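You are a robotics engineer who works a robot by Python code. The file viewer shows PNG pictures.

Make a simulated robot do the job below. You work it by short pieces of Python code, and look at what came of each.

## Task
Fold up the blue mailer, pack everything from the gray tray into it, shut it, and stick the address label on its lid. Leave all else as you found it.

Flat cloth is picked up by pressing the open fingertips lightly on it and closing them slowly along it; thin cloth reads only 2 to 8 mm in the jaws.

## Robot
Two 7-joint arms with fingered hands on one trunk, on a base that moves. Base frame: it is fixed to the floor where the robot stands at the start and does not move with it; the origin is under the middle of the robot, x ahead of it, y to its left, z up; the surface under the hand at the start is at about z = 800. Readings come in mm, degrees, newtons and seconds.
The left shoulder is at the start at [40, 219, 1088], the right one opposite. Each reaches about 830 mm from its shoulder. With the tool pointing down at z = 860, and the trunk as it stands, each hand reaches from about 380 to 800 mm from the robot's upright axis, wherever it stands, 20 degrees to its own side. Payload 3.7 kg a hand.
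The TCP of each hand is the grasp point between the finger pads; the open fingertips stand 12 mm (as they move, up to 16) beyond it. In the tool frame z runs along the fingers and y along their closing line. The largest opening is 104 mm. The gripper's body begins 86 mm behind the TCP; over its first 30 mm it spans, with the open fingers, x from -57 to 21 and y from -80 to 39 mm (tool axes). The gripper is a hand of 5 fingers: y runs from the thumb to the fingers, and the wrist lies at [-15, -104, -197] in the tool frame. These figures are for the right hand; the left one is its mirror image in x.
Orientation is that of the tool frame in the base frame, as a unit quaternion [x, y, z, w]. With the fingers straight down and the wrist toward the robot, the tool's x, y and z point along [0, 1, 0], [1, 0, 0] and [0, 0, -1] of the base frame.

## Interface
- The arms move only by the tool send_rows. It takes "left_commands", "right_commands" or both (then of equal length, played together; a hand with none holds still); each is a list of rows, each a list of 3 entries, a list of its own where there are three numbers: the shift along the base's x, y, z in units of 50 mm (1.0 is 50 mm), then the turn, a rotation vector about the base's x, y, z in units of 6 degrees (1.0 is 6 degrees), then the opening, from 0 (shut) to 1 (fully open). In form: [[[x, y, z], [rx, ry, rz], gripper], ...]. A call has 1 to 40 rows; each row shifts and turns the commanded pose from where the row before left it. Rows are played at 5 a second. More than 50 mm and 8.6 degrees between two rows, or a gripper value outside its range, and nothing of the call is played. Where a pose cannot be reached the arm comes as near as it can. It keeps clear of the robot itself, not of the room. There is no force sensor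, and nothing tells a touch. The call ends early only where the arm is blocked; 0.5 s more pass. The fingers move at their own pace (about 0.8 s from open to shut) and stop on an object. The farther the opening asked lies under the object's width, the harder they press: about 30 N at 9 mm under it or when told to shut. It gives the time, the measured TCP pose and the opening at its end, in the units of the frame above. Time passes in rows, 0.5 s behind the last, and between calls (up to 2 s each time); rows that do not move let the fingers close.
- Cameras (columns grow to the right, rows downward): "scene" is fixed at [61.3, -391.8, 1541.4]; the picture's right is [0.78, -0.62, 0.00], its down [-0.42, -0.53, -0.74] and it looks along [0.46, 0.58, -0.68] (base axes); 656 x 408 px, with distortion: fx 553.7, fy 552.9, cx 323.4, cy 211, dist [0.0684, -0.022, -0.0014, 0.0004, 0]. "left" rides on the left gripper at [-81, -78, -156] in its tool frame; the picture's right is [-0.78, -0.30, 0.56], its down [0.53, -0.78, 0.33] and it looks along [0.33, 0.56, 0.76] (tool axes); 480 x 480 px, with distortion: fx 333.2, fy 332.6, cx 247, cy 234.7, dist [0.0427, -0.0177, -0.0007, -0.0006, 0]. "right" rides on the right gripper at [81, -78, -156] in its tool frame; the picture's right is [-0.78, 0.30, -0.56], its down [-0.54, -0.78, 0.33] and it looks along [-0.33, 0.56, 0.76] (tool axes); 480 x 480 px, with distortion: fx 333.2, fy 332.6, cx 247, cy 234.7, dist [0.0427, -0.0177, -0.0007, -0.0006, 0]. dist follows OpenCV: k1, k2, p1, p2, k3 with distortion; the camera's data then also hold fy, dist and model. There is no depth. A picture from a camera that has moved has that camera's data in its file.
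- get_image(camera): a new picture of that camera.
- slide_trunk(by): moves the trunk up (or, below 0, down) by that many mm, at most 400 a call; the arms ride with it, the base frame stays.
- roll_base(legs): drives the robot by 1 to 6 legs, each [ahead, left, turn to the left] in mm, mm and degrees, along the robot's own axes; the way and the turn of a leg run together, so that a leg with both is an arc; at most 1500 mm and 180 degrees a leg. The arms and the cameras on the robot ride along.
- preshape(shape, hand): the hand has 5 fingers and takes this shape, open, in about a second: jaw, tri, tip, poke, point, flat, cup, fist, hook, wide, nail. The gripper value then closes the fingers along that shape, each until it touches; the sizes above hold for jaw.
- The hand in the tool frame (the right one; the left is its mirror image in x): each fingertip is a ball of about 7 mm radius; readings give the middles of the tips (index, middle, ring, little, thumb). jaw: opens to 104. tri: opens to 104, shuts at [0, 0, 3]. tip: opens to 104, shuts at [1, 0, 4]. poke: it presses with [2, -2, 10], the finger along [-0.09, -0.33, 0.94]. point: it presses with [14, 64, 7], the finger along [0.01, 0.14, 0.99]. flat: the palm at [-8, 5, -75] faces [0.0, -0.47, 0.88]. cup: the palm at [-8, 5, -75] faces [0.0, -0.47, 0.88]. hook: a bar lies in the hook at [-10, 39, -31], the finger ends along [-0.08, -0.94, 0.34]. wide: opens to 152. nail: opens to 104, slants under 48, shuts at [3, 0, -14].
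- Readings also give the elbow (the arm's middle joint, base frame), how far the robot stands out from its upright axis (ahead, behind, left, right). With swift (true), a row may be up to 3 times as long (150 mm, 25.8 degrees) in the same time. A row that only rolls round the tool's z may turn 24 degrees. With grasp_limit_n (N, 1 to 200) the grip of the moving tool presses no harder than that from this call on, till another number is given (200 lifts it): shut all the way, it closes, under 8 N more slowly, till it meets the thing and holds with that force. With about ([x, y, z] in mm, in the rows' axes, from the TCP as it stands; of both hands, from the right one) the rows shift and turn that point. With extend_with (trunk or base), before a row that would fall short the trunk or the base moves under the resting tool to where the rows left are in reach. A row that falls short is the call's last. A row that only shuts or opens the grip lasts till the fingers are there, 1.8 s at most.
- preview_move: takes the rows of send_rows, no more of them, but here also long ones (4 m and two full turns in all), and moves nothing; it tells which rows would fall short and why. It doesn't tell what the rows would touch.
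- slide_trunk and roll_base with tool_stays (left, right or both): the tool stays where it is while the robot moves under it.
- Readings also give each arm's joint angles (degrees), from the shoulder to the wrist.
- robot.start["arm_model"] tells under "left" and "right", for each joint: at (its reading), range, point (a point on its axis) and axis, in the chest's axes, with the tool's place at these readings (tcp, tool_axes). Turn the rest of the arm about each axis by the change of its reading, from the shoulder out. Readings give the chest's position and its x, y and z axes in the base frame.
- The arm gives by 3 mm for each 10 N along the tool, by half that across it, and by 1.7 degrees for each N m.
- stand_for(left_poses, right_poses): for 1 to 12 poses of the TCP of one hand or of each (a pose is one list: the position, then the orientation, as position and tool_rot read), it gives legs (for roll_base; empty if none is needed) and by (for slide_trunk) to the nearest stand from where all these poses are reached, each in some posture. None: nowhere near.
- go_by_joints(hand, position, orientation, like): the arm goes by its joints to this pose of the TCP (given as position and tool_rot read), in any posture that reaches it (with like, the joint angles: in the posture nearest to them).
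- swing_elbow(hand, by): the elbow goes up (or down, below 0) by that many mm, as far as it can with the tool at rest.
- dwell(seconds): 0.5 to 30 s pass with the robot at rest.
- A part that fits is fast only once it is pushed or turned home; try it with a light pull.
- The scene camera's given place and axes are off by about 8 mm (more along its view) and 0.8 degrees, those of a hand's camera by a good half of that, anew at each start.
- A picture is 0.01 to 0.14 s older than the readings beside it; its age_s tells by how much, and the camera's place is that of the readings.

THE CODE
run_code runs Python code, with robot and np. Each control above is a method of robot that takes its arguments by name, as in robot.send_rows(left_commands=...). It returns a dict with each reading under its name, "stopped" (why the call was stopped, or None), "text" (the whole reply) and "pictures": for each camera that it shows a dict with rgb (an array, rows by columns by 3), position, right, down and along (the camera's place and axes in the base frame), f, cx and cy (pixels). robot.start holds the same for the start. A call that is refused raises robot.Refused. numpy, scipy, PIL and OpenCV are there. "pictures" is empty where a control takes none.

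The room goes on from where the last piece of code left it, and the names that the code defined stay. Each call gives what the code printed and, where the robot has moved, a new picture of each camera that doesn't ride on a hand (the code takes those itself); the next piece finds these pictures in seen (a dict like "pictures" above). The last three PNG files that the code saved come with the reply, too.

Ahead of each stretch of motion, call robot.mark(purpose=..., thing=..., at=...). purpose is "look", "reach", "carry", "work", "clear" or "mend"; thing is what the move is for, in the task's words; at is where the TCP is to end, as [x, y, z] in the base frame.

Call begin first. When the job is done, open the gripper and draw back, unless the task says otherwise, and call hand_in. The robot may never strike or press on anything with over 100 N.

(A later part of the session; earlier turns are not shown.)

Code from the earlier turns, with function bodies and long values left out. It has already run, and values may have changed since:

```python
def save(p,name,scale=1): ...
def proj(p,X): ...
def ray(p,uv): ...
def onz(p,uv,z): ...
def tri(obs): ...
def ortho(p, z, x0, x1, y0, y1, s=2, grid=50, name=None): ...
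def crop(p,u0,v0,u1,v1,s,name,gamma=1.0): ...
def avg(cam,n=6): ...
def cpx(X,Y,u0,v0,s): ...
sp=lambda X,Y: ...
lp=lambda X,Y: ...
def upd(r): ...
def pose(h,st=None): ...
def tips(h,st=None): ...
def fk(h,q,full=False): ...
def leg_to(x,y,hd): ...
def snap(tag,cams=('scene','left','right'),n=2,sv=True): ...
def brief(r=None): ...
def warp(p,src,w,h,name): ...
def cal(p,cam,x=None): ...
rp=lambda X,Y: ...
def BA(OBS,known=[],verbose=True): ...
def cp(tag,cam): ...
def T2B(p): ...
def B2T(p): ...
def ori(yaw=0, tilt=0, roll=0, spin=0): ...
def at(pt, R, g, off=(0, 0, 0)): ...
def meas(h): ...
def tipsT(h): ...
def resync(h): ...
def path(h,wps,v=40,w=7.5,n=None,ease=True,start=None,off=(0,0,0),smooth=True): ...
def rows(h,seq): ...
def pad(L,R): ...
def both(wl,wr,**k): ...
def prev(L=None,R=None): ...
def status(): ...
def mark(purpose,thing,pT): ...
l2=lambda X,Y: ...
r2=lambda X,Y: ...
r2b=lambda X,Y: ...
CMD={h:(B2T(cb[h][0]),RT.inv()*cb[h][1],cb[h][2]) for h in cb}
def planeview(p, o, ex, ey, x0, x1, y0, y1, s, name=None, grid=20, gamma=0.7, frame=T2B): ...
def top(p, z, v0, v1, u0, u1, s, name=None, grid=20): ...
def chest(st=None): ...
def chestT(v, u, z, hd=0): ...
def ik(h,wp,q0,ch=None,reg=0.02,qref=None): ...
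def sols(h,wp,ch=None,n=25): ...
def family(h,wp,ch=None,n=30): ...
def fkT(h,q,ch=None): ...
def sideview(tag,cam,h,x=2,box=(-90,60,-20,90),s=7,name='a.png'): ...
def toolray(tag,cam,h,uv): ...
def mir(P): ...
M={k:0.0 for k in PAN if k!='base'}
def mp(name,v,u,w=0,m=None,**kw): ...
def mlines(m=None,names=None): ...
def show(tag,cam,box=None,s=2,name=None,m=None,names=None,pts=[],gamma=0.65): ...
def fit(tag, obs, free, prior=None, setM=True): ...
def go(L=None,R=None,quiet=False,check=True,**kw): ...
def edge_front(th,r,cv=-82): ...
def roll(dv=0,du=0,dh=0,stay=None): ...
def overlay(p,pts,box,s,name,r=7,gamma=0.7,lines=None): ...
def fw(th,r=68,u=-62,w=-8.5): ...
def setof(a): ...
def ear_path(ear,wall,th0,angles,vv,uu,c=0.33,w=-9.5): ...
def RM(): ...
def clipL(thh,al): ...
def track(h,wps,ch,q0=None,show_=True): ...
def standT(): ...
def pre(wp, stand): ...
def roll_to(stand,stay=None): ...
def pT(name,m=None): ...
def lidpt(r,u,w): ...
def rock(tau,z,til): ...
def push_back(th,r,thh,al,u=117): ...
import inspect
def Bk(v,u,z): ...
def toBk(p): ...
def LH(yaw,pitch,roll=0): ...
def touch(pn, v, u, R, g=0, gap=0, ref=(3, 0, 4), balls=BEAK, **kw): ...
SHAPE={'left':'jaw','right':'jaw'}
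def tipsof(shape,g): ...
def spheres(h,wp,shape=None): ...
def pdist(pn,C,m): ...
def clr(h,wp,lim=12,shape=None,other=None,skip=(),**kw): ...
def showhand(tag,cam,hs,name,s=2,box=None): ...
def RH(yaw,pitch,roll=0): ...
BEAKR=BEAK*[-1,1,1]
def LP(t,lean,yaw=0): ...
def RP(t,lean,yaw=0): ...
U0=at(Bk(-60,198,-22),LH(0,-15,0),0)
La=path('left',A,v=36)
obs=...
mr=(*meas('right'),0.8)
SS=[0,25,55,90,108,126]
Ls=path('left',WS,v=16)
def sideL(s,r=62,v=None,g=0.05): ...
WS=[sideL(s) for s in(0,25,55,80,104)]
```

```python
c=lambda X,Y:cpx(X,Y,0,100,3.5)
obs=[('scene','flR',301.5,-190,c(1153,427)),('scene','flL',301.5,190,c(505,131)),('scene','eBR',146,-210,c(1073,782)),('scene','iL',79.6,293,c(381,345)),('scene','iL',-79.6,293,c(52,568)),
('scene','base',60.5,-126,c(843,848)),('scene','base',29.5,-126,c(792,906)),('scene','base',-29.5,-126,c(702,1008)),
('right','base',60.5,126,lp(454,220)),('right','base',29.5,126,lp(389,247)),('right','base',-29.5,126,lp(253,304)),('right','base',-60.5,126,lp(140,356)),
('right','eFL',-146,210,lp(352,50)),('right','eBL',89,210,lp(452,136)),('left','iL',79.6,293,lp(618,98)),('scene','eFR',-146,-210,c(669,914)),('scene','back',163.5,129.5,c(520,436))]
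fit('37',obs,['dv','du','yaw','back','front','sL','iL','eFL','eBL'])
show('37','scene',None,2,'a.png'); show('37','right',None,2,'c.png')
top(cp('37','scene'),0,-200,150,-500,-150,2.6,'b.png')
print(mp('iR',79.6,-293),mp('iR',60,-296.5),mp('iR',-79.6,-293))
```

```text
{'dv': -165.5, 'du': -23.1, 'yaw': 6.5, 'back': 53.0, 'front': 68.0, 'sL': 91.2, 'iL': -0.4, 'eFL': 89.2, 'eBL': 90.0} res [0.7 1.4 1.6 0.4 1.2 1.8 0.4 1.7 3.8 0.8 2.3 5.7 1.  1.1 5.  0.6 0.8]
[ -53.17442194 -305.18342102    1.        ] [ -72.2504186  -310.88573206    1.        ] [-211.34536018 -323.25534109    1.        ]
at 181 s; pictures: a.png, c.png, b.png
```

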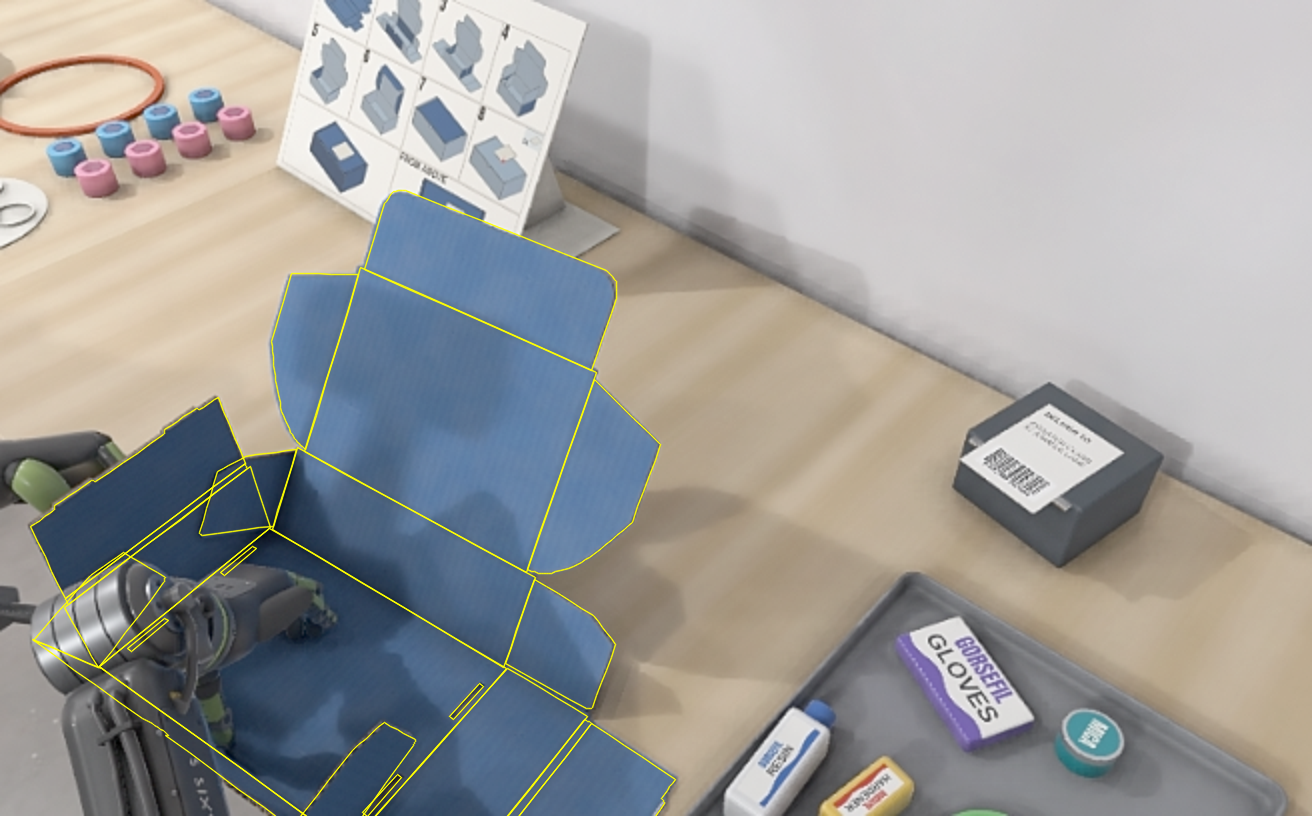

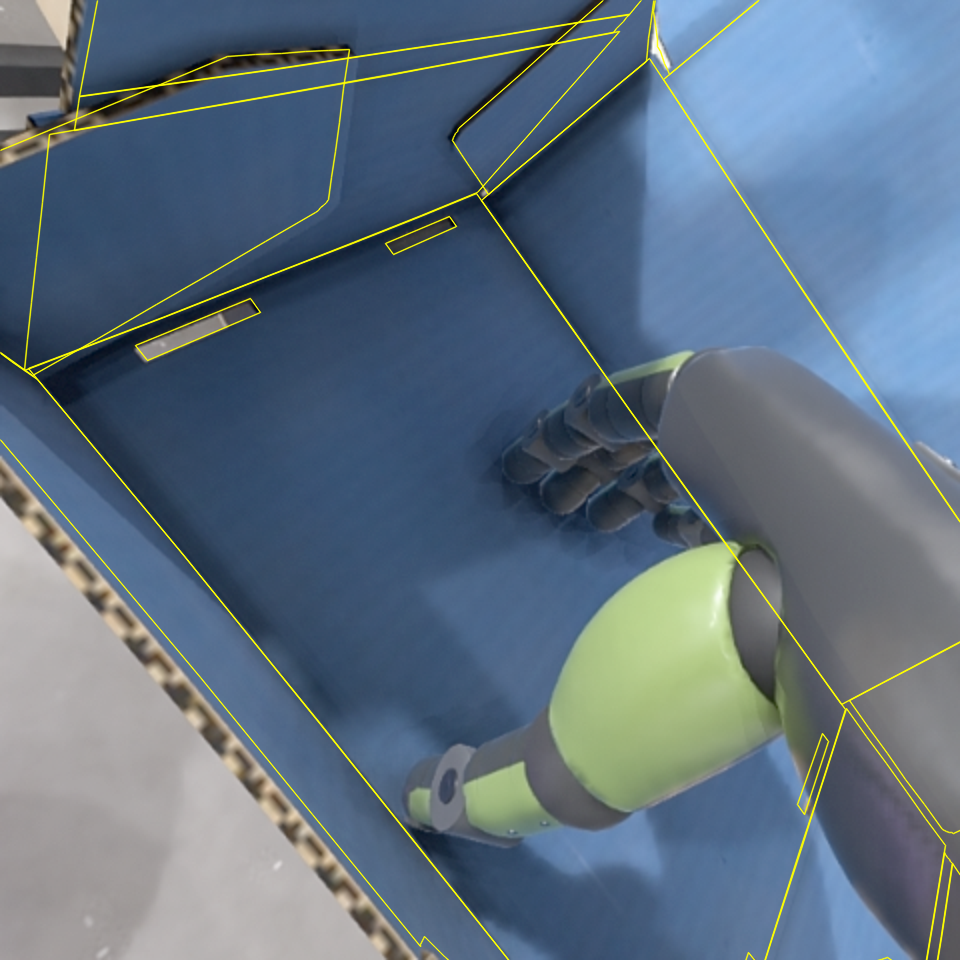

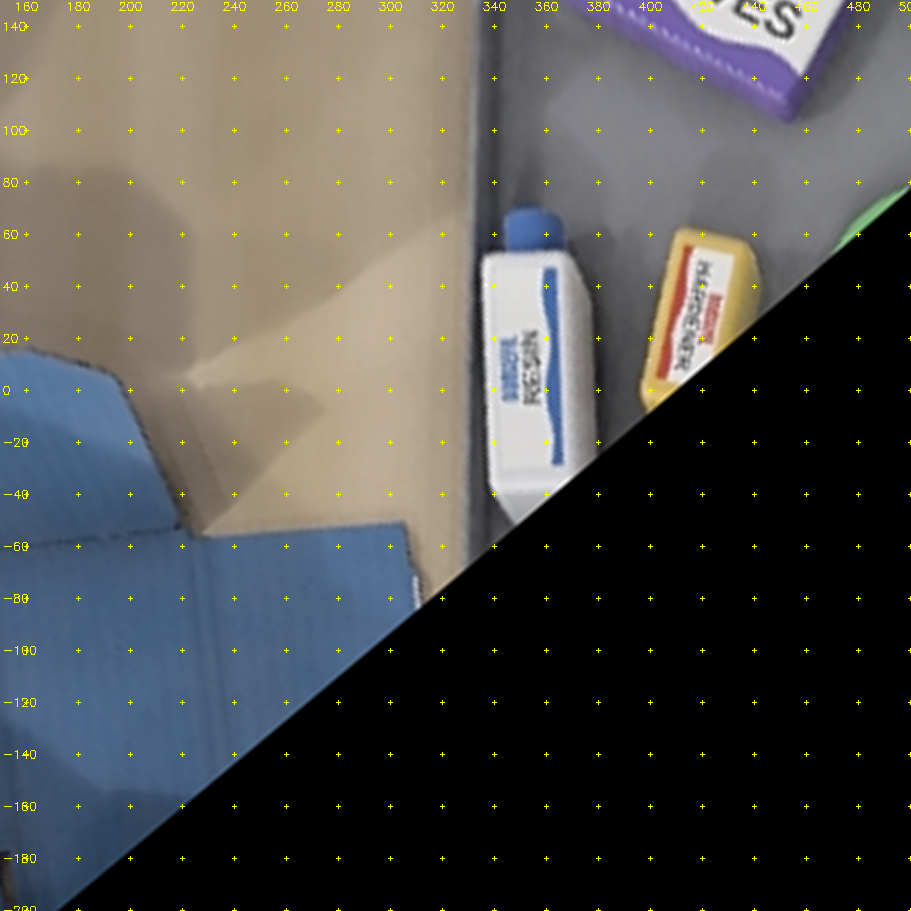

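```python
M.update(iL=0)
src=inspect.getsource(clr).replace("    o='left' if h","    d=np.sqrt(np.maximum(C[:,1]+328,0)**2+np.maximum(-165-C[:,0],0)**2+np.maximum(C[:,2]-38,0)**2)-r; i=np.argmin(d)\n    if d[i]<lim: out.append(f'TRAY:{N[i]} {d[i]:.0f}')\n    o='left' if h")
exec(src)
Wr=[sideL(s) for s in(80,55,30)]+[at(Bk(-85,206,14),LH(0,-5,0),0.05)]
for s,w in zip((80,55,30,30),Wr): print(s,np.round(toBk(w[0])),clr('left',w,sL=s))
Wr=Wr[:3]
mark('clear','left side panel of the mailer',Wr[-1][0])
go(path('left',Wr,v=22))
M.update(sL=32,eFL=75,eBL=72)
snap('38'); show('38','scene',(0,100,400,408),3,'a.png'); show('38','left',None,2,'b.png'); show('38','right',None,2,'c.png')
```

```text
80 [-24. 158.  64.] sL:idx6 0, tL:idx6 3, iL:idx6 9
55 [-48. 183.  47.] sL:idx6 0, tL:idx6 4, iL:idx6 10
30 [-55. 198.  21.] sL:idx6 0, tL:idx6 6, iL:idx5 8
30 [-85. 206.  14.] sL:idx6 10, tL:idx6 12
t 183.0 stopped None base [-353.3, 118.7, 11.7] chest z 1089.9
left T [-244.   169.6   22.7] dev [-0.8  2.2  1.4] rot [0.  0.1 0. ] w 1.2 q [12, 57, -48, 101, 28, 27, 112]
    idx [-241.3  169.    30.6] mid [-240.9  167.1   11.3] thumb [-235.7  174.7   21.8] tool [-7.8, 2.6, 1.5] [0.6, 8.8, -4.2]
right T [-195.9   -8.    15.3] dev [1.2 0.9 8.5] rot [ 0.8 -1.6 -0.3] w 83.6 q [52, 26, -58, 107, 39, -81, 34]
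    idx [-156.8   21.6   11.2] mid [-147.9    6.7   11.2] thumb [-239.6  -32.4   13.1] tool [6.4, 48.7, 3.5] [0.5, -50.0, 2.8]
at 183 s; pictures: scene, a.png, b.png, c.png
```

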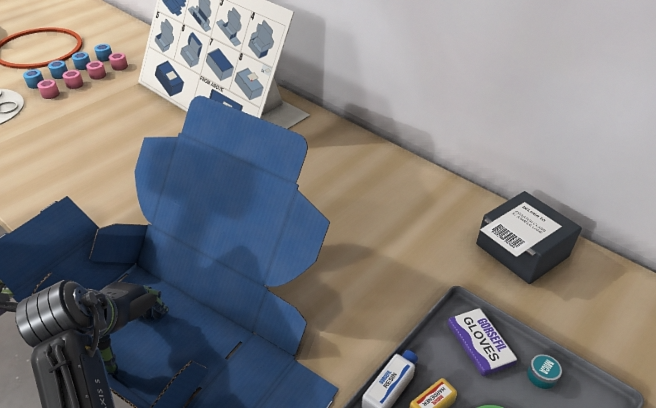

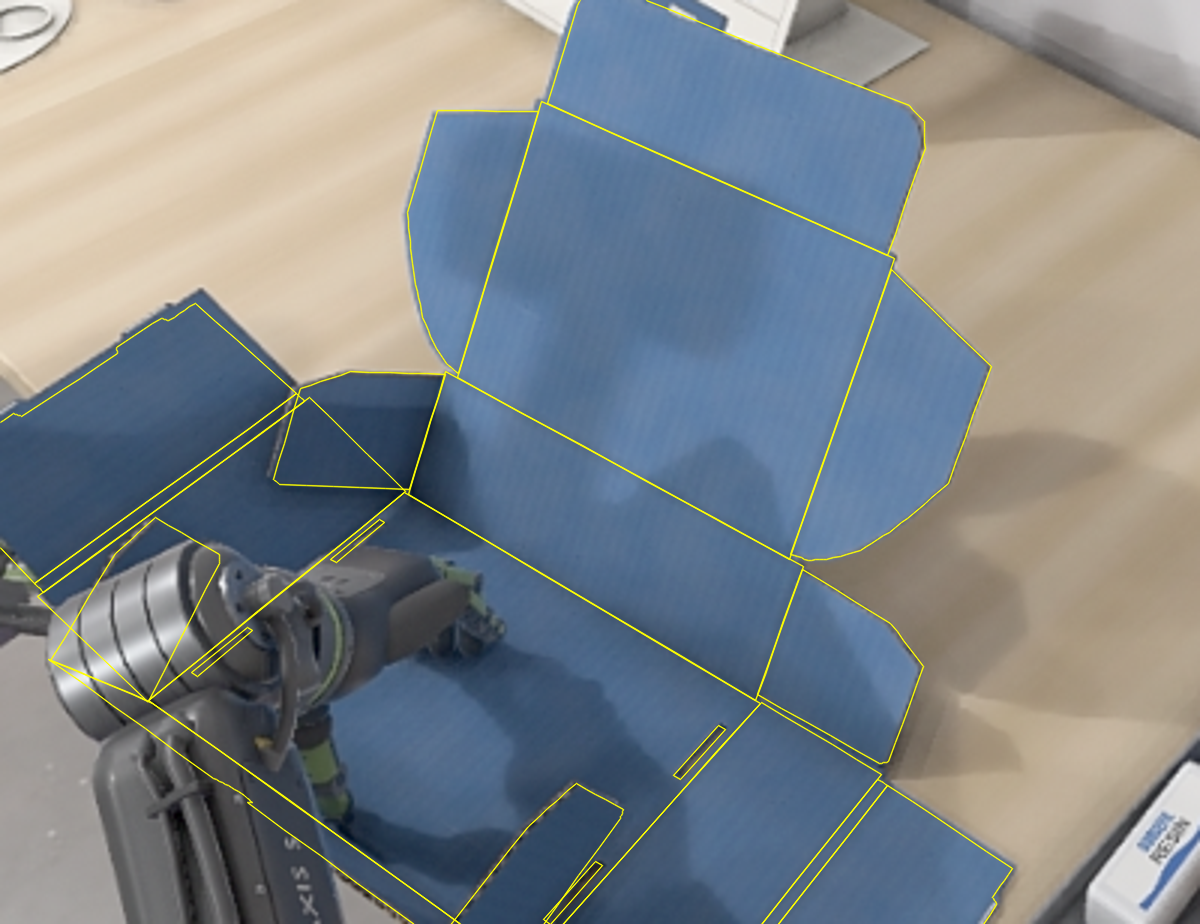

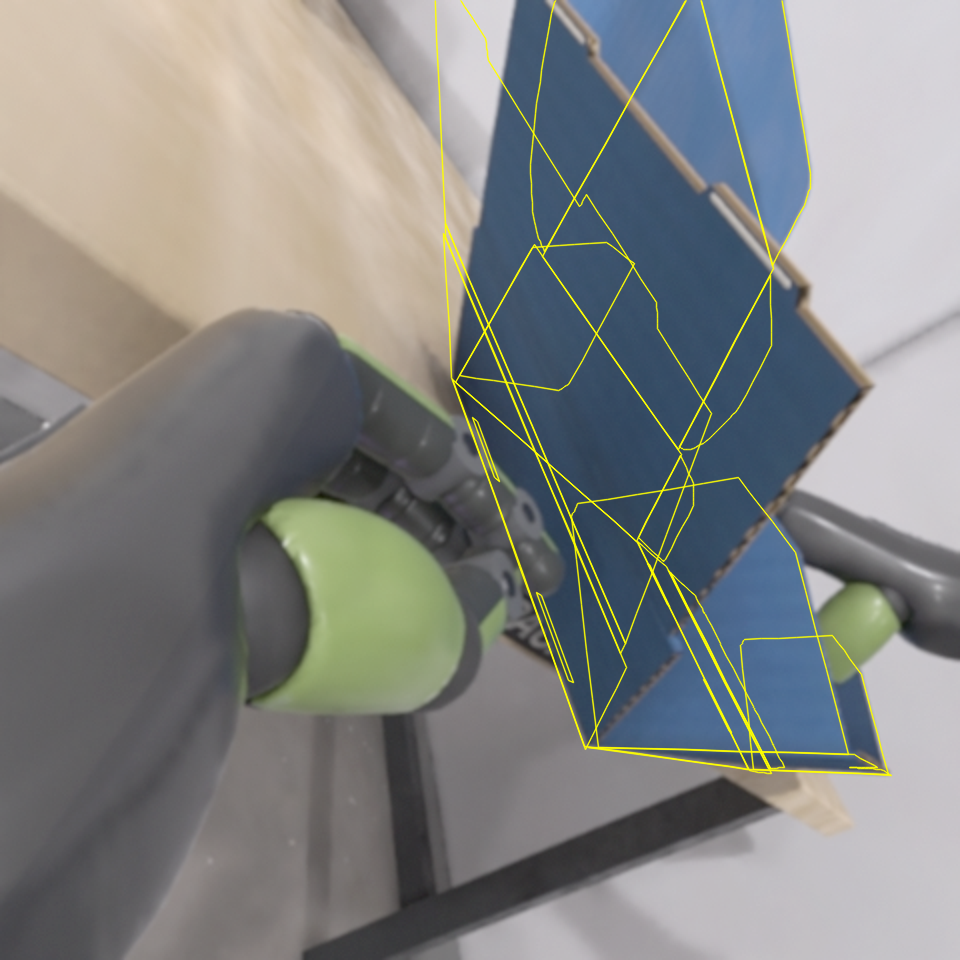

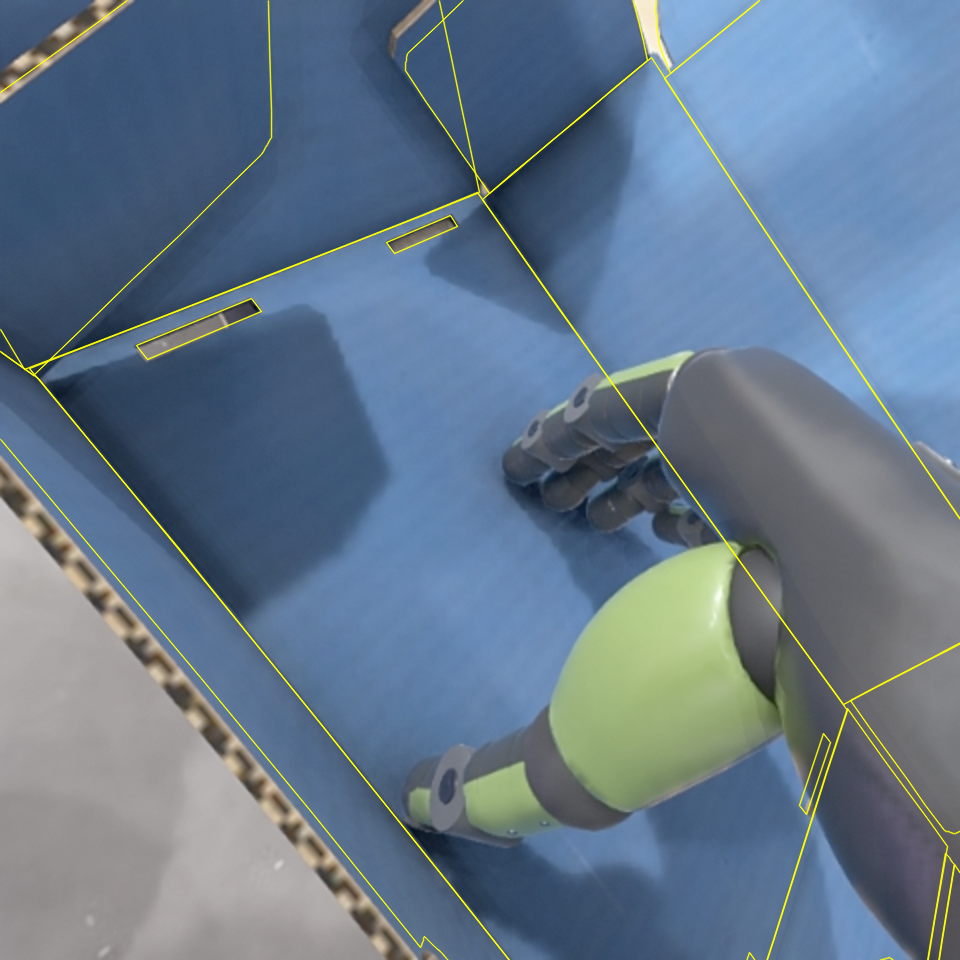

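```python
c=lambda X,Y:cpx(X,Y,0,100,3)
fit('38',[('scene','iL',79.6,293,c(202,288)),('left','iL',-79.6,293,lp(872,385)),('right','eBL',92,210,lp(392,42)),('scene','eBL',146,210,c(298,388))],['sL','iL','eBL'])
HLp=at(Bk(-2,2,5.5),RM()*ori(-30,-2.5),0.8)
WL=[at(Bk(-128,206,24),LH(0,0,0),0.05),at(Bk(-150,190,95),LH(12,25,0),0.2),at(Bk(-90,95,150),LH(30,55,0),0.5),at(Bk(-10,12,110),RM()*ori(-32,2),0.8),at(Bk(-2,2,24),HLp[1],0.8)]
PS=[0,30,60,90,120,148]
WB=[touch('eBR',85.5+r,-129.5-60,RH(y,p_,r_),g=0.05,gap=8 if ps==0 else 0,ref=(-3,0,4),balls=BEAKR,eBR=ps,back=th) for ps,th,r,(y,p_,r_) in zip(PS,[53,58,61,62,61,58],[63,57,54,53,53,53],[(-15,34,24),(-12,32,22),(-7,30,20),(0,30,20),(8,30,20),(15,31,20)])]
p0=CMD['right']
WR=[(p0[0]+[3,0,60],p0[1],0.7),at(Bk(5,-50,130),RH(35,70,0),0.4),at(Bk(70,-195,135),RH(5,45,12),0.1),at(Bk(150,-228,85),RH(-14,35,22),0.05),at(Bk(160,-214,56),RH(-15,34,24),0.05),WB[0]]
L1,R1=both(WL,WR,v=42)
for a,b in zip(L1,R1): print(np.round(toBk(a[0])),clr('left',a,other=b),'||',np.round(toBk(b[0])),clr('right',b,other=a))
for ps,w in zip(PS,WB): print(ps,np.round(toBk(w[0])),clr('right',w,eBR=ps,back=58,other=HLp))
print(clr('left',HLp,lim=25,eBR=148,other=WB[-1]))
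r=prev(L1,R1)
```

```text
{'sL': 38.3, 'iL': 6.5, 'eBL': 67.7} res [0.8 0.1 2.8 1.4]
[-80. 201.  22.] sL:idx6 11 || [-29.  18.  25.] base:mid6 10
[-118.  205.   23.]  || [-28.  17.  58.] 
[-133.  206.   28.]  || [-25.  17.  74.] 
[-141.  203.   47.]  || [-23.  15.  85.] 
[-147.  198.   71.]  || [-21.  12.  95.] 
[-150.  191.   92.]  || [-19.   7. 103.] 
[-147.  179.  108.]  || [-16.   1. 110.] 
[-135.  158.  124.]  || [-13.  -7. 116.] 
[-118.  133.  138.]  || [-10. -15. 121.] 
[-101.  110.  147.]  || [ -6. -25. 124.] 
[-88.  93. 150.]  || [ -2. -35. 127.] 
[-78.  81. 149.]  || [  3. -46. 129.] 
[-68.  70. 148.]  || [  9. -61. 131.] 
[-58.  59. 146.]  || [ 18. -89. 132.] 
[-48.  50. 143.]  || [  29. -124.  134.] 
[-39.  41. 139.]  || [  44. -158.  134.] 
[-31.  33. 134.]  || [  61. -186.  135.] 
[-23.  26. 128.]  || [  82. -202.  133.] 
[-17.  19. 120.]  || [ 115. -217.  117.] 
[-11.  13. 112.]  || [ 144. -227.   94.] 
[-7.  8. 89.]  || [ 158. -220.   64.] 
[-3.  4. 47.]  || [ 152. -203.   50.] eBR:th6 6
[-2.  2. 24.] base:mid6 9, BENCH:mid6 11 || [ 136. -191.   47.] eBR:th6 -7, BENCH:lit6 11
0 [ 136. -191.   47.] eBR:th5 -5, BENCH:lit6 11
30 [  96. -186.   67.] eBR:th5 -4
60 [  72. -170.   76.] eBR:th6 -6
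90 [  58. -144.   80.] eBR:idx6 2
120 [  60. -114.   80.] eBR:idx6 3
148 [ 76. -89.  74.] eBR:idx6 0
base:idx6 -7, back:ring6 23, BENCH:mid6 -7
left hand would fall short: row 6, 7, 8, 9, 10, 11 (row 6: joint 4 at its end (1 is at the shoulder); short by 13.0 mm and 4.0 degrees; another posture of the arm reaches the last pose; with extend_with the robot looks for a place from which the rows are in reach)
right hand would fall short: row 20, 21 (row 20: the arm is stretched; short by 12.0 mm and 2.0 degrees; no clear posture reaches the last pose from here; it does with the base 100.0 mm ahead and 0.0 to the left; it does with the tool turned by [-1.0, -10.0, -11.0] degrees about the base axes; with extend_with the robot looks for a place from which the rows are in reach)
left fingertips at the last pose, as now bent (base frame): [[165.0, 175.0, 823.0], [168.0, 193.0, 823.0], [178.0, 207.0, 824.0], [184.0, 221.0, 836.0], [172.0, 182.0, 828.0]]
right fingertips at the last pose, as now bent (base frame): [[399.0, 64.0, 842.0], [398.0, 53.0, 829.0], [398.0, 39.0, 818.0], [403.0, 19.0, 816.0], [310.0, 30.0, 870.0]]
at 183 s; pictures: scene
```

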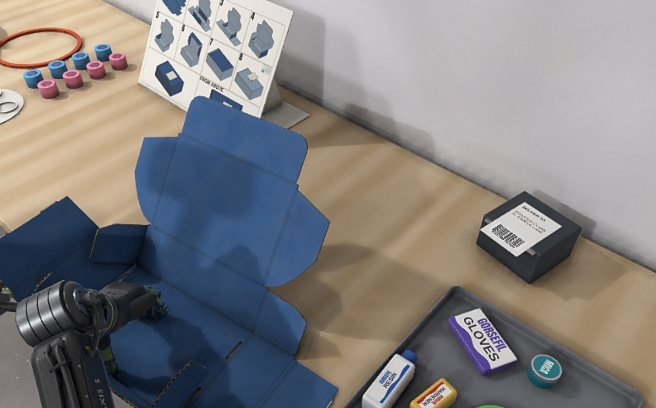

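```python
WL=[at(Bk(-128,206,24),LH(-4,0,0),0.05),at(Bk(-142,186,100),LH(-10,18,0),0.15),at(Bk(-70,110,150),LH(5,45,0),0.45),at(Bk(-8,14,105),RM()*ori(-35,2),0.8),at(Bk(-2,2,24),HLp[1],0.8)]
WB=[touch('eBR',85.5+r,-129.5-60,RH(y,p_,r_),g=0.05,gap=11 if ps==0 else 0,ref=(-3,0,4),balls=BEAKR,eBR=ps,back=th) for ps,th,r,(y,p_,r_) in zip(PS,[53,58,61,62,61,58],[65,57,54,53,53,53],[(-4,34,16),(-4,32,18),(-2,30,20),(2,30,20),(8,30,20),(15,31,20)])]
WR=[(p0[0]+[3,0,60],p0[1],0.7),at(Bk(5,-55,130),RH(35,68,0),0.4),at(Bk(75,-200,130),RH(10,45,8),0.1),at(Bk(140,-228,82),RH(0,35,14),0.05),at(Bk(154,-213,55),RH(-3,34,16),0.05),WB[0]]
L1,R1=both(WL,WR,v=42)
for a,b in zip(L1,R1): print(np.round(toBk(a[0])),clr('left',a,other=b),'||',np.round(toBk(b[0])),clr('right',b,other=a))
r=prev(L1,R1)
```

```text
[-80. 201.  22.] sL:idx6 11 || [-29.  18.  28.] 
[-118.  205.   23.]  || [-27.  17.  62.] 
[-132.  205.   32.]  || [-25.  17.  77.] 
[-139.  197.   66.]  || [-23.  14.  89.] 
[-142.  187.   99.] iL:mid0 10 || [-20.   9. 100.] 
[-135.  173.  116.] iL:lit1 10 || [-17.   3. 109.] 
[-116.  153.  132.]  || [-14.  -5. 116.] 
[-93. 133. 144.]  || [-11. -15. 122.] 
[-73. 114. 150.]  || [ -7. -26. 126.] 
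[-62.  99. 150.]  || [ -2. -38. 129.] 
[-52.  85. 148.]  || [  3. -51. 130.] 
[-43.  71. 145.]  || [ 11. -72. 130.] 
[-34.  58. 141.]  || [  24. -109.  130.] 
[-26.  46. 135.]  || [  42. -152.  130.] 
[-20.  35. 128.]  || [  63. -188.  130.] 
[-14.  25. 119.]  || [  88. -208.  126.] 
[ -9.  16. 108.]  || [ 121. -223.  103.] 
[-5.  9. 86.]  || [ 145. -226.   73.] 
[-3.  4. 46.]  || [ 152. -206.   51.] eBR:th6 6
[-2.  2. 24.] base:mid6 9, BENCH:mid6 11 || [ 140. -191.   47.] eBR:th6 -4, BENCH:lit6 10
every row is in reach
left fingertips at the last pose, as now bent (base frame): [[165.0, 175.0, 823.0], [168.0, 193.0, 823.0], [178.0, 207.0, 824.0], [184.0, 221.0, 836.0], [172.0, 182.0, 828.0]]
right fingertips at the last pose, as now bent (base frame): [[406.0, 61.0, 847.0], [405.0, 50.0, 833.0], [405.0, 37.0, 822.0], [408.0, 16.0, 819.0], [311.0, 36.0, 864.0]]
at 183 s; pictures: scene
```

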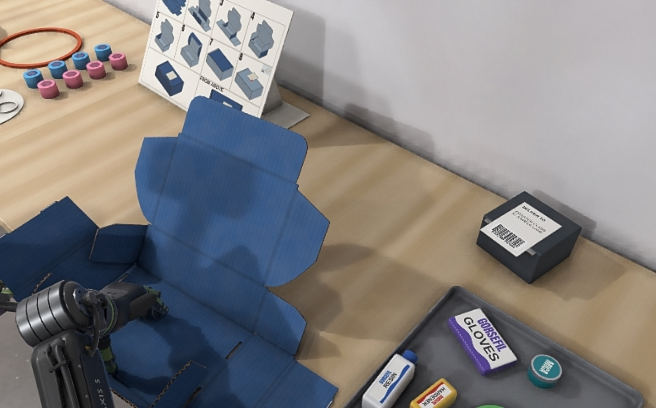

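```python
WL=[at(Bk(-130,206,24),LH(-4,0,0),0.05),at(Bk(-146,186,104),LH(-10,18,0),0.15),at(Bk(-70,108,153),LH(5,45,0),0.45),at(Bk(-8,14,105),RM()*ori(-35,2),0.8),at(Bk(-2,2,20),HLp[1],0.8)]
L1,R1=both(WL,WR[:-1],v=42)
L1+=path('left',[HLp],n=2,start=L1[-1]); R1+=path('right',[WB[0]],n=2,start=R1[-1])
mark('reach','back-right ear of the mailer',WB[0][0])
if go(L1,R1):
    mark('work','back-right ear of the mailer',WB[-1][0])
    go(None,path('right',WB[1:],v=16))
M.update(eBR=148,back=57)
snap('39'); show('39','scene',(0,100,400,408),3,'a.png'); show('39','left',None,2,'b.png'); show('39','right',None,2,'c.png')
```

```text
NOT RUN: right hand would fall short: row 20 (row 20: the arm is stretched; short by 5.0 mm and 0.0 degrees; another posture of the arm reaches the last pose; with extend_with the robot looks for a place from which the rows are in reach)
left fingertips at the last pose, as now bent (base frame): [[165.0, 175.0, 804.0], [168.0, 193.0, 804.0], [178.0, 207.0, 806.0], [184.0, 221.0, 818.0], [172.0, 182.0, 810.0]]
right fingertips at the last pose, as now bent (base frame): [[406.0, 61.0, 847.0], [405.0, 50.0, 833.0], [405.0, 37.0, 822.0], [408.0, 16.0, 819.0], [311.0, 36.0, 864.0]]
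at 183 s; pictures: scene, a.png, b.png, c.png
```

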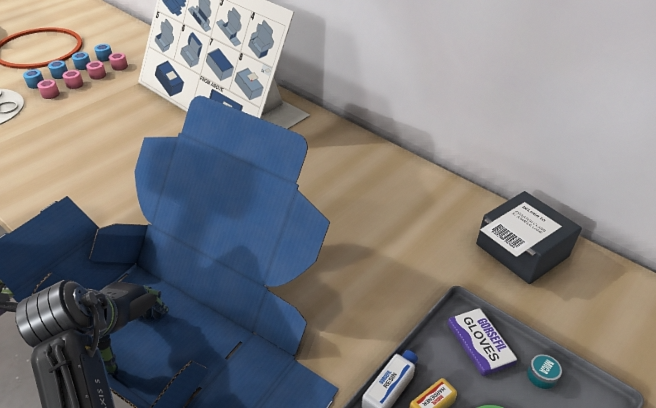

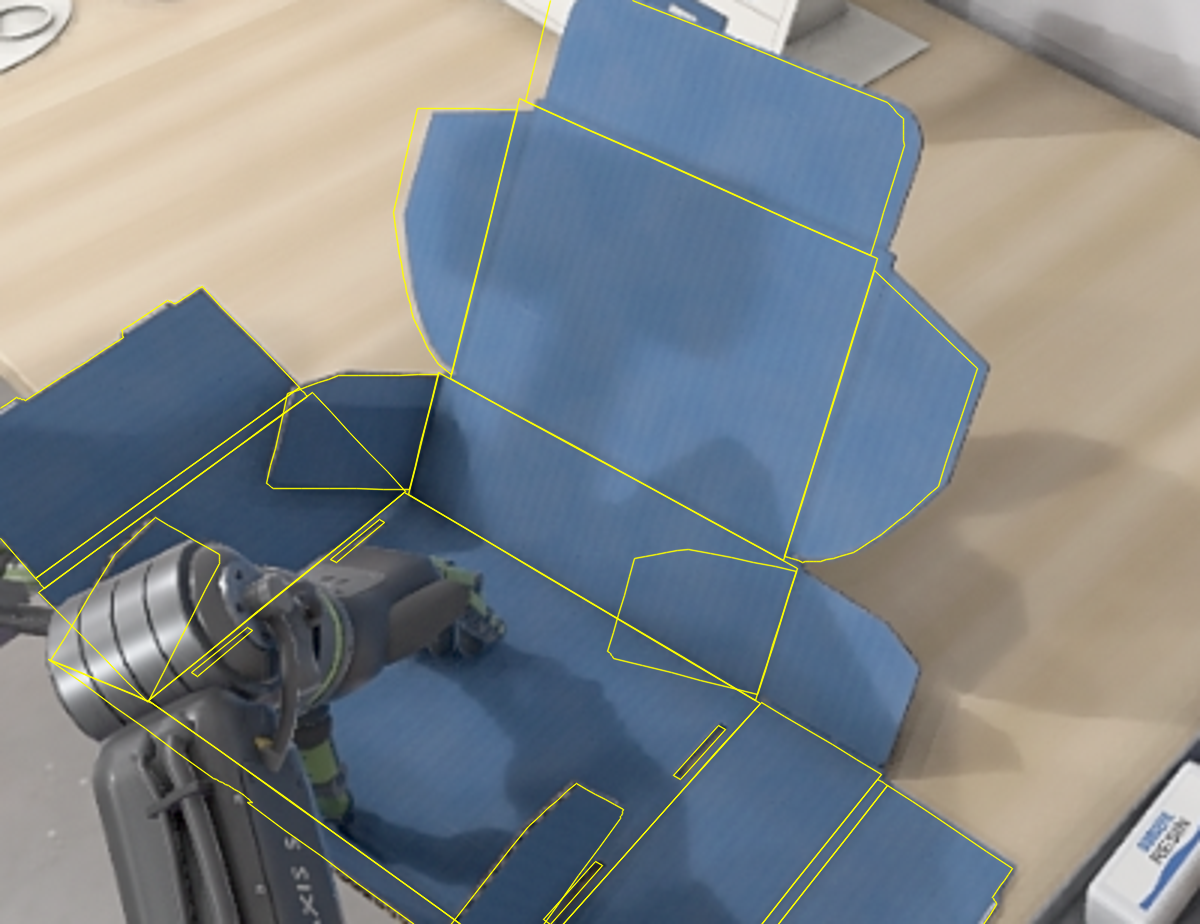

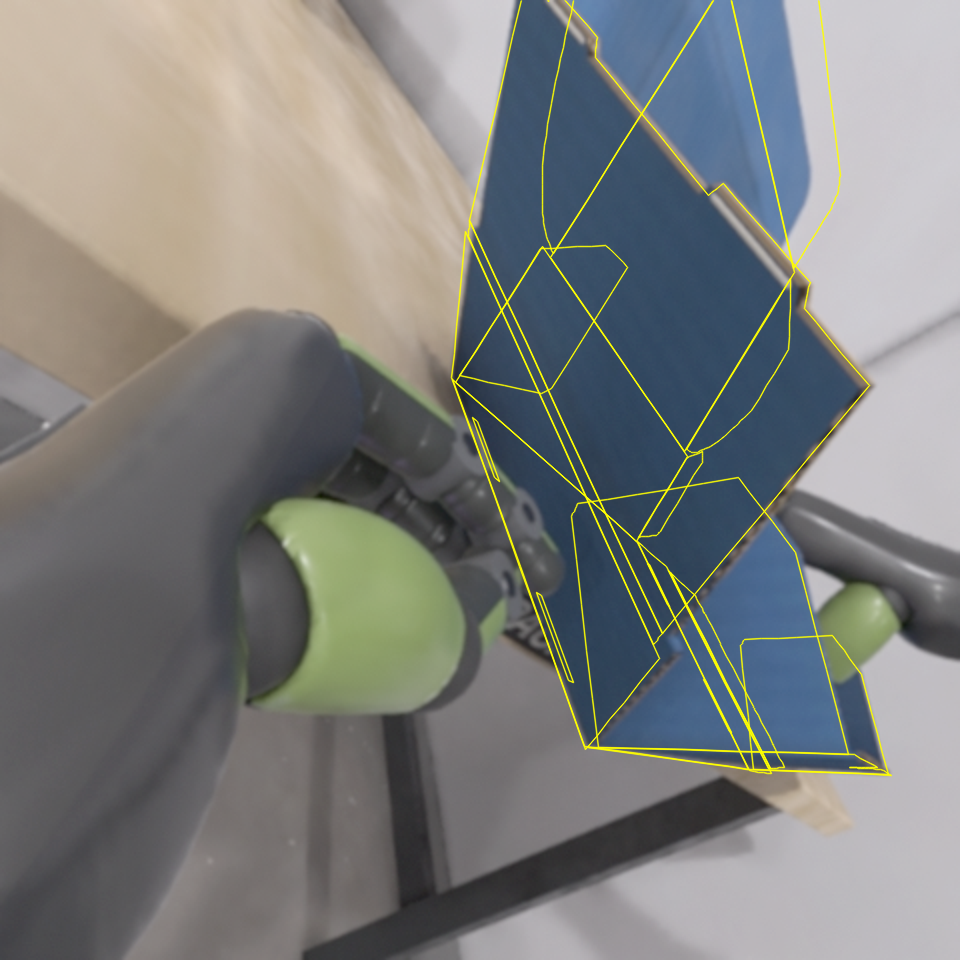

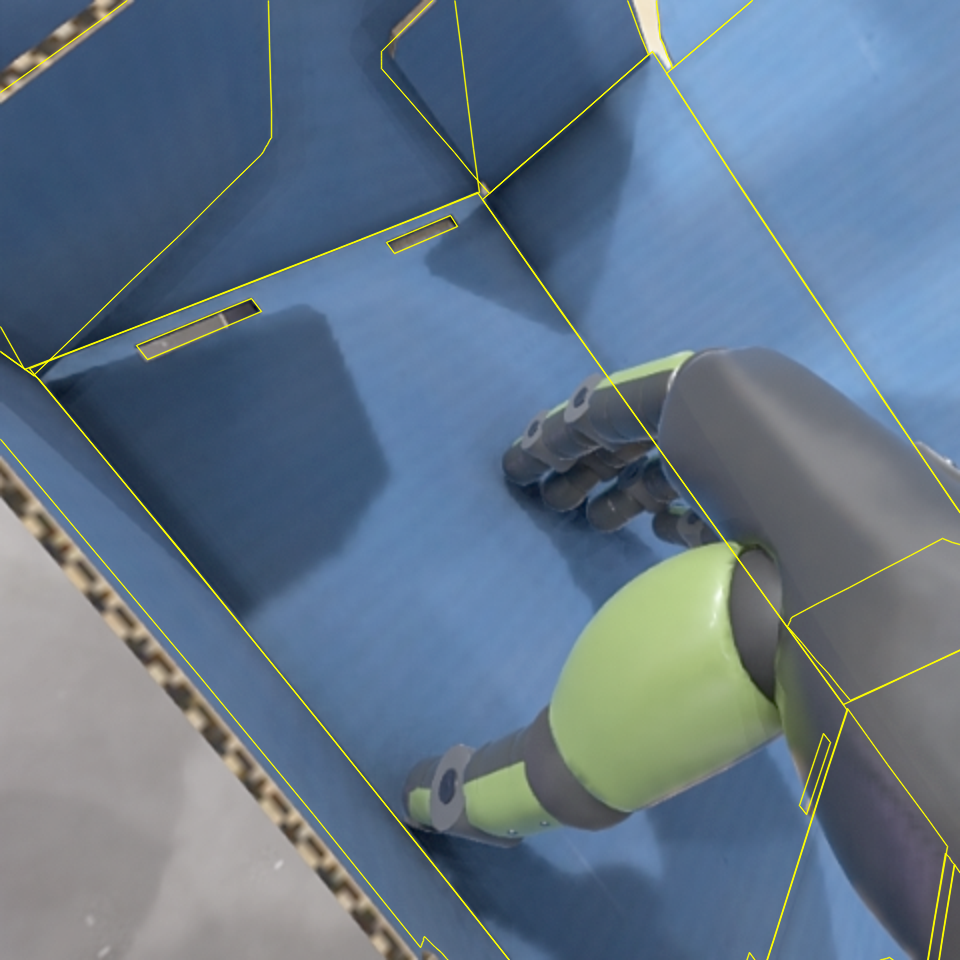

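```python
M.update(eBR=-2,back=53)
WB=[touch('eBR',85.5+r,-129.5-60,RH(y,p_,r_),g=0.05,gap=12 if ps==0 else 0,ref=(-3,0,4),balls=BEAKR,eBR=ps,back=th) for ps,th,r,(y,p_,r_) in zip(PS,[53,58,61,62,61,58],[65,57,54,53,53,53],[(4,35,12),(2,33,15),(2,31,18),(4,30,20),(9,30,20),(15,31,20)])]
WR=[(p0[0]+[3,0,60],p0[1],0.7),at(Bk(5,-55,130),RH(35,68,0),0.4),at(Bk(75,-200,130),RH(14,45,6),0.1),at(Bk(140,-228,82),RH(7,36,10),0.05),at(Bk(155,-213,55),RH(5,35,12),0.05)]
L1,R1=both(WL,WR,v=42)
L1+=path('left',[HLp],n=2,start=L1[-1]); R1+=path('right',[WB[0]],n=2,start=R1[-1])
for b in R1[-6:]: print(np.round(toBk(b[0])),clr('right',b,other=HLp))
mark('reach','back-right ear of the mailer',WB[0][0])
if go(L1,R1):
    mark('work','back-right ear of the mailer',WB[-1][0])
    if go(None,path('right',WB[1:],v=16)):
        M.update(eBR=148,back=57)
        snap('39'); show('39','scene',(0,100,400,408),3,'a.png'); show('39','left',None,2,'b.png'); show('39','right',None,2,'c.png')
```

```text
[ 101. -215.  119.] 
[ 132. -226.   92.] 
[ 148. -223.   69.] 
[ 155. -213.   55.] 
[ 148. -202.   50.] eBR:th6 2
[ 141. -191.   46.] eBR:th5 -5, BENCH:lit6 10
t 188.1 stopped None base [-353.3, 118.8, 11.7] chest z 1089.9
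left T [-164.5  -24.9   15.9] dev [ 3.2 -3.5 10.4] rot [-0.6 -1.3 -0.1] w 82.0 q [82, 16, -93, 92, 50, -65, 62]
    idx [-122.7  -49.7   11.1] mid [-116.7  -32.6   12. ] thumb [-210.6   -4.1   13.5] tool [-6.0, 48.3, 3.9] [0.6, -50.5, 3.3]
right T [  -2.1 -200.4   53.7] dev [ 1.9 -3.3  7.8] rot [-0.2 -1.  -1.6] w 5.2 q [55, 24, -17, 48, 73, -65, 18]
    idx [   8.8 -194.8   54.9] mid [   4.4 -204.5   40.9] thumb [  -9.9 -197.3   54.5] tool [6.1, 10.0, 3.8] [1.0, -8.1, 2.1]
t 192.1 stopped None base [-353.3, 118.8, 11.7] chest z 1090.2
left T [-167.3  -21.6   14.6] dev [ 0.4 -0.3  9.1] rot [-0.3 -1.6  0. ] w 83.6 q [81, 16, -93, 93, 50, -66, 62]
    idx [-125.4  -46.3    9.9] mid [-117.9  -30.7   10.6] thumb [-213.4   -0.9   12.1] tool [-6.0, 48.3, 3.9] [0.6, -50.5, 3.3]
right T [ -80.  -104.    81.2] dev [-0.6 -1.5  7.3] rot [-0.4 -0.8 -1.5] w 6.7 q [38, 26, -21, 93, 50, -65, 72]
    idx [ -69.5 -102.2   80.1] mid [ -76.2 -108.4   67.5] thumb [-89.8 -98.2  82.9] tool [4.2, 9.2, 3.7] [-0.2, -11.2, 2.5]
at 192 s; pictures: scene, a.png, b.png, c.png
```

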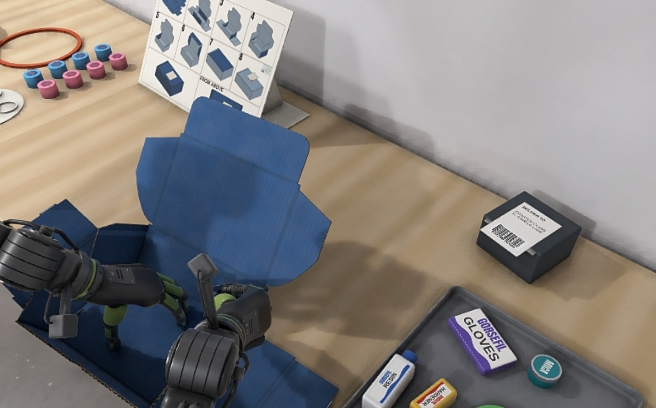

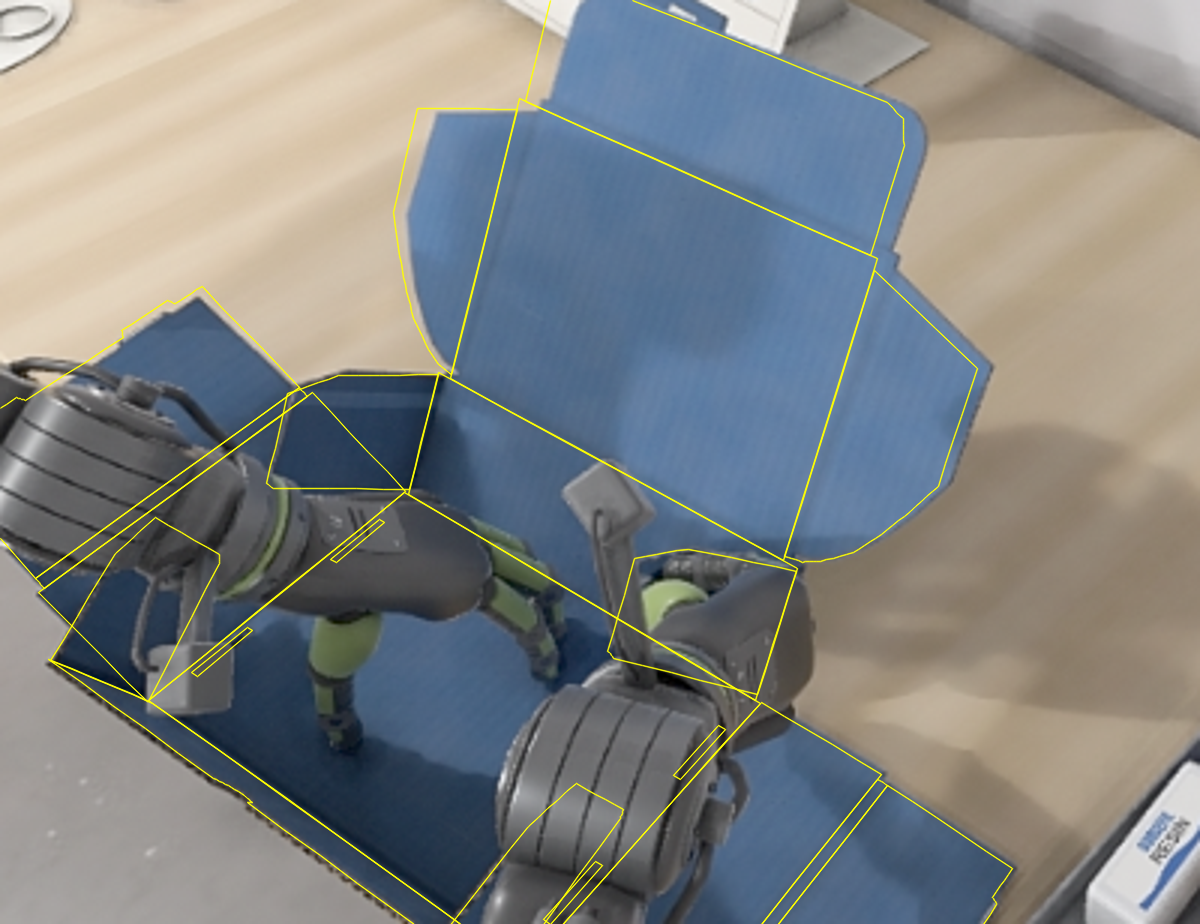

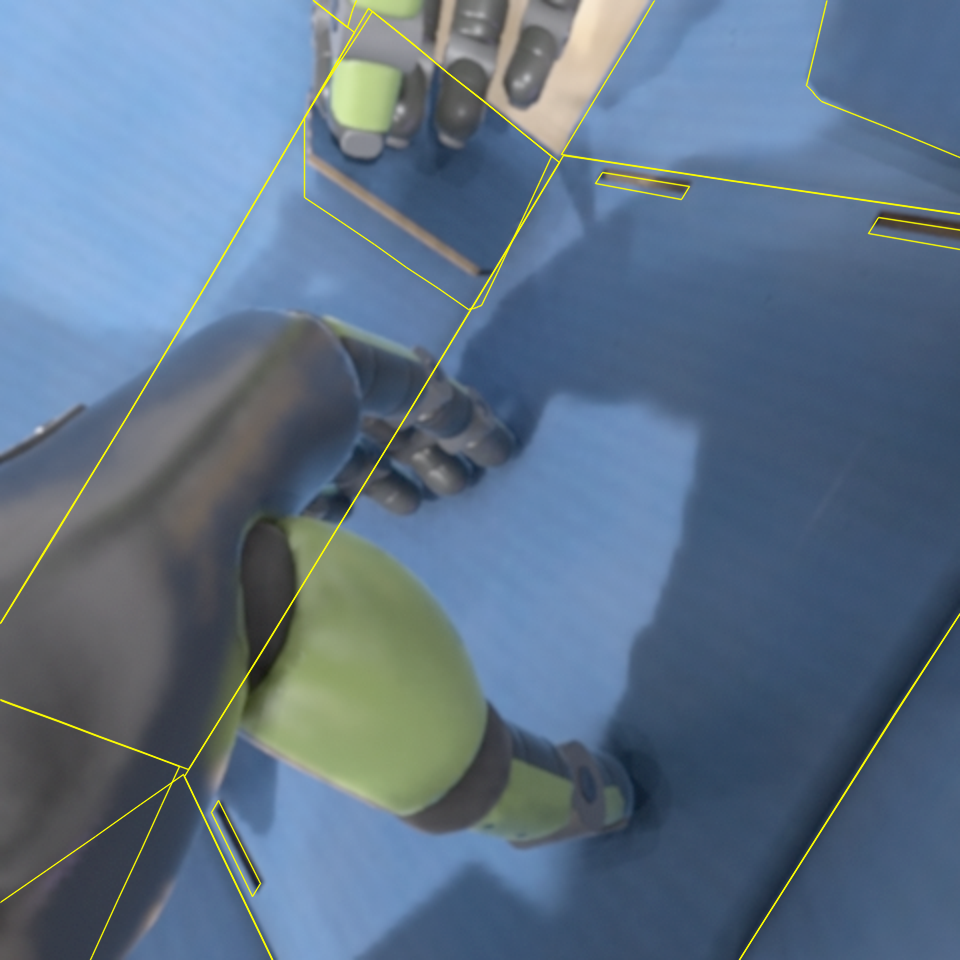

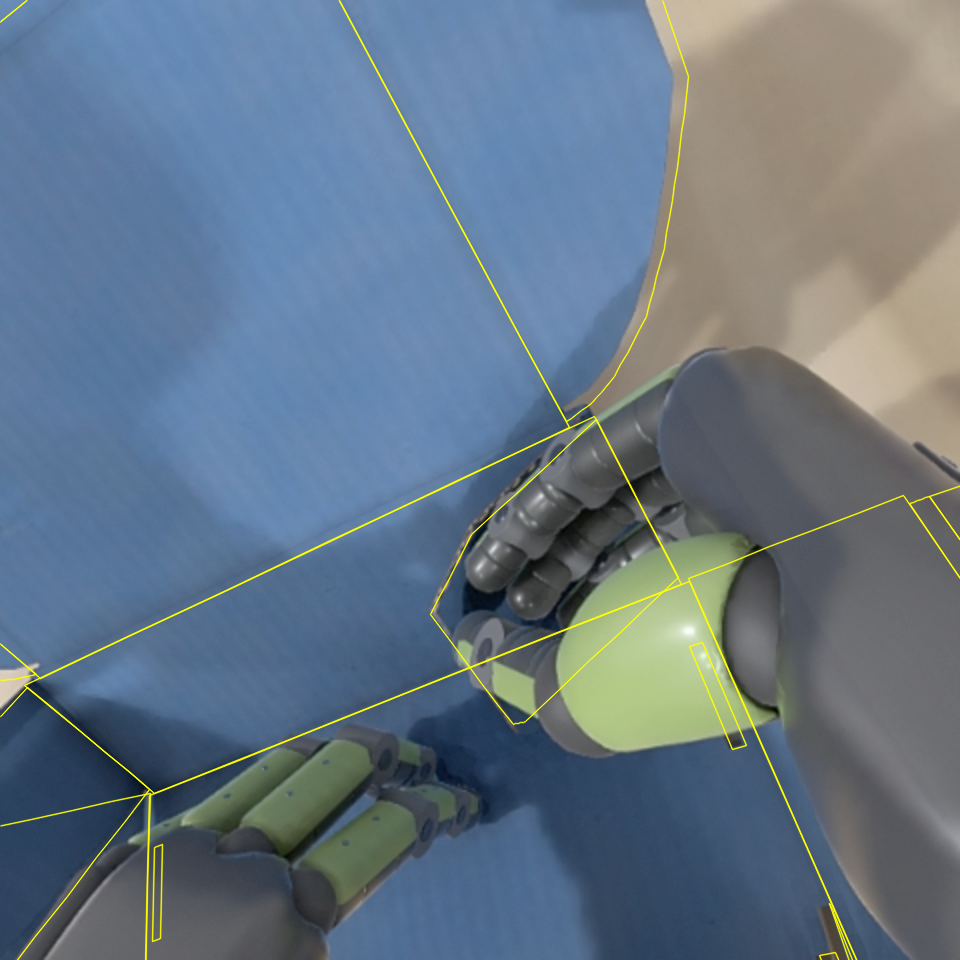

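```python
resync('right')
c=lambda X,Y:cpx(X,Y,0,100,3)
obs=[('scene','flR',301.5,-190,c(993,368)),('scene','flL',301.5,190,c(438,114)),('left','eBR',146,-210,lp(311,158)),('left','eBR',92,-210,lp(480,272)),('right','eBR',146,-210,lp(429,612)),('right','back',163.5,129.5,lp(28,668)),('scene','iL',79.6,293,c(198,298)),('scene','iR',79.6,-293,c(1011,868)),('right','base',85.5,131,lp(150,790))]
fit('39',obs,['back','lid','eBR','sL'])
w=touch('eBR',85.5+52,-129.5-58,RH(17,31,22),g=0.05,ref=(-3,0,4),balls=BEAKR,eBR=153,back=53)
print(np.round(toBk(CMD['right'][0])),np.round(toBk(w[0])),clr('right',w,eBR=153,back=53)); print(clr('left',(*meas('left'),0.8),lim=30,eBR=153,other=w))
```

```text
{'back': 52.9, 'lid': -0.8, 'eBR': 138.6, 'sL': 31.5} res [0.8 1.4 2.7 2.5 7.4 4.7 0.6 0.4 2.2]
[ 76. -90.  81.] [ 86. -86.  70.] eBR:idx6 0
base:mid6 1, back:ring6 25, BENCH:mid6 3
at 192 s; pictures: none, as the robot has not moved
```

```python
mark('work','back-right ear of the mailer',w[0])
go(None,path('right',[w],n=2)+[w],quiet=True)
Wq=[at(Bk(62,-112,82),RH(10,29,18),0.05),at(Bk(48,-160,90),RH(4,22,10),0.05),at(Bk(22,-185,112),RH(0,10,4),0.05)]
Rq=path('right',Wq,v=26)
mark('reach','right ears of the mailer',Wq[-1][0])
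if go(None,Rq,quiet=True):
    upd(robot.preshape(shape='tip',hand='right')); SHAPE['right']='tip'; CMD['right']=(*CMD['right'][:2],1.0)
    status()
M.update(eBR=86)
snap('40'); show('40','scene',(0,100,400,408),3,'a.png'); show('40','left',None,2,'b.png'); show('40','right',None,2,'c.png')
```

```text
t 196.8 stopped None base [-353.3, 118.7, 11.7] chest z 1090.4
left T [-164.8  -25.3   16.1] dev [ 2.9 -4.  10.6] rot [-0.5 -1.7  0. ] w 84.1 q [81, 16, -93, 93, 50, -65, 62]
    idx [-123.   -50.    11.6] mid [-114.9  -34.9   11.7] thumb [-210.9   -4.7   13.5] tool [-6.0, 48.3, 3.9] [0.6, -50.5, 3.3]
right T [-120.2 -203.4  111.6] dev [ 2.5  1.  -0.4] rot [-0.3 -0.  -0.3] w 97.7 q [32, 31, -2, 74, 100, -71, 19]
    idx [ -63.8 -194.9  107.7] mid [-120.2 -248.9  111. ] thumb [-178.1 -207.3  115.2] tool [0.6, 57.1, 3.0] [-0.1, -58.1, 1.6]
at 198 s; pictures: scene, a.png, b.png, c.png
```

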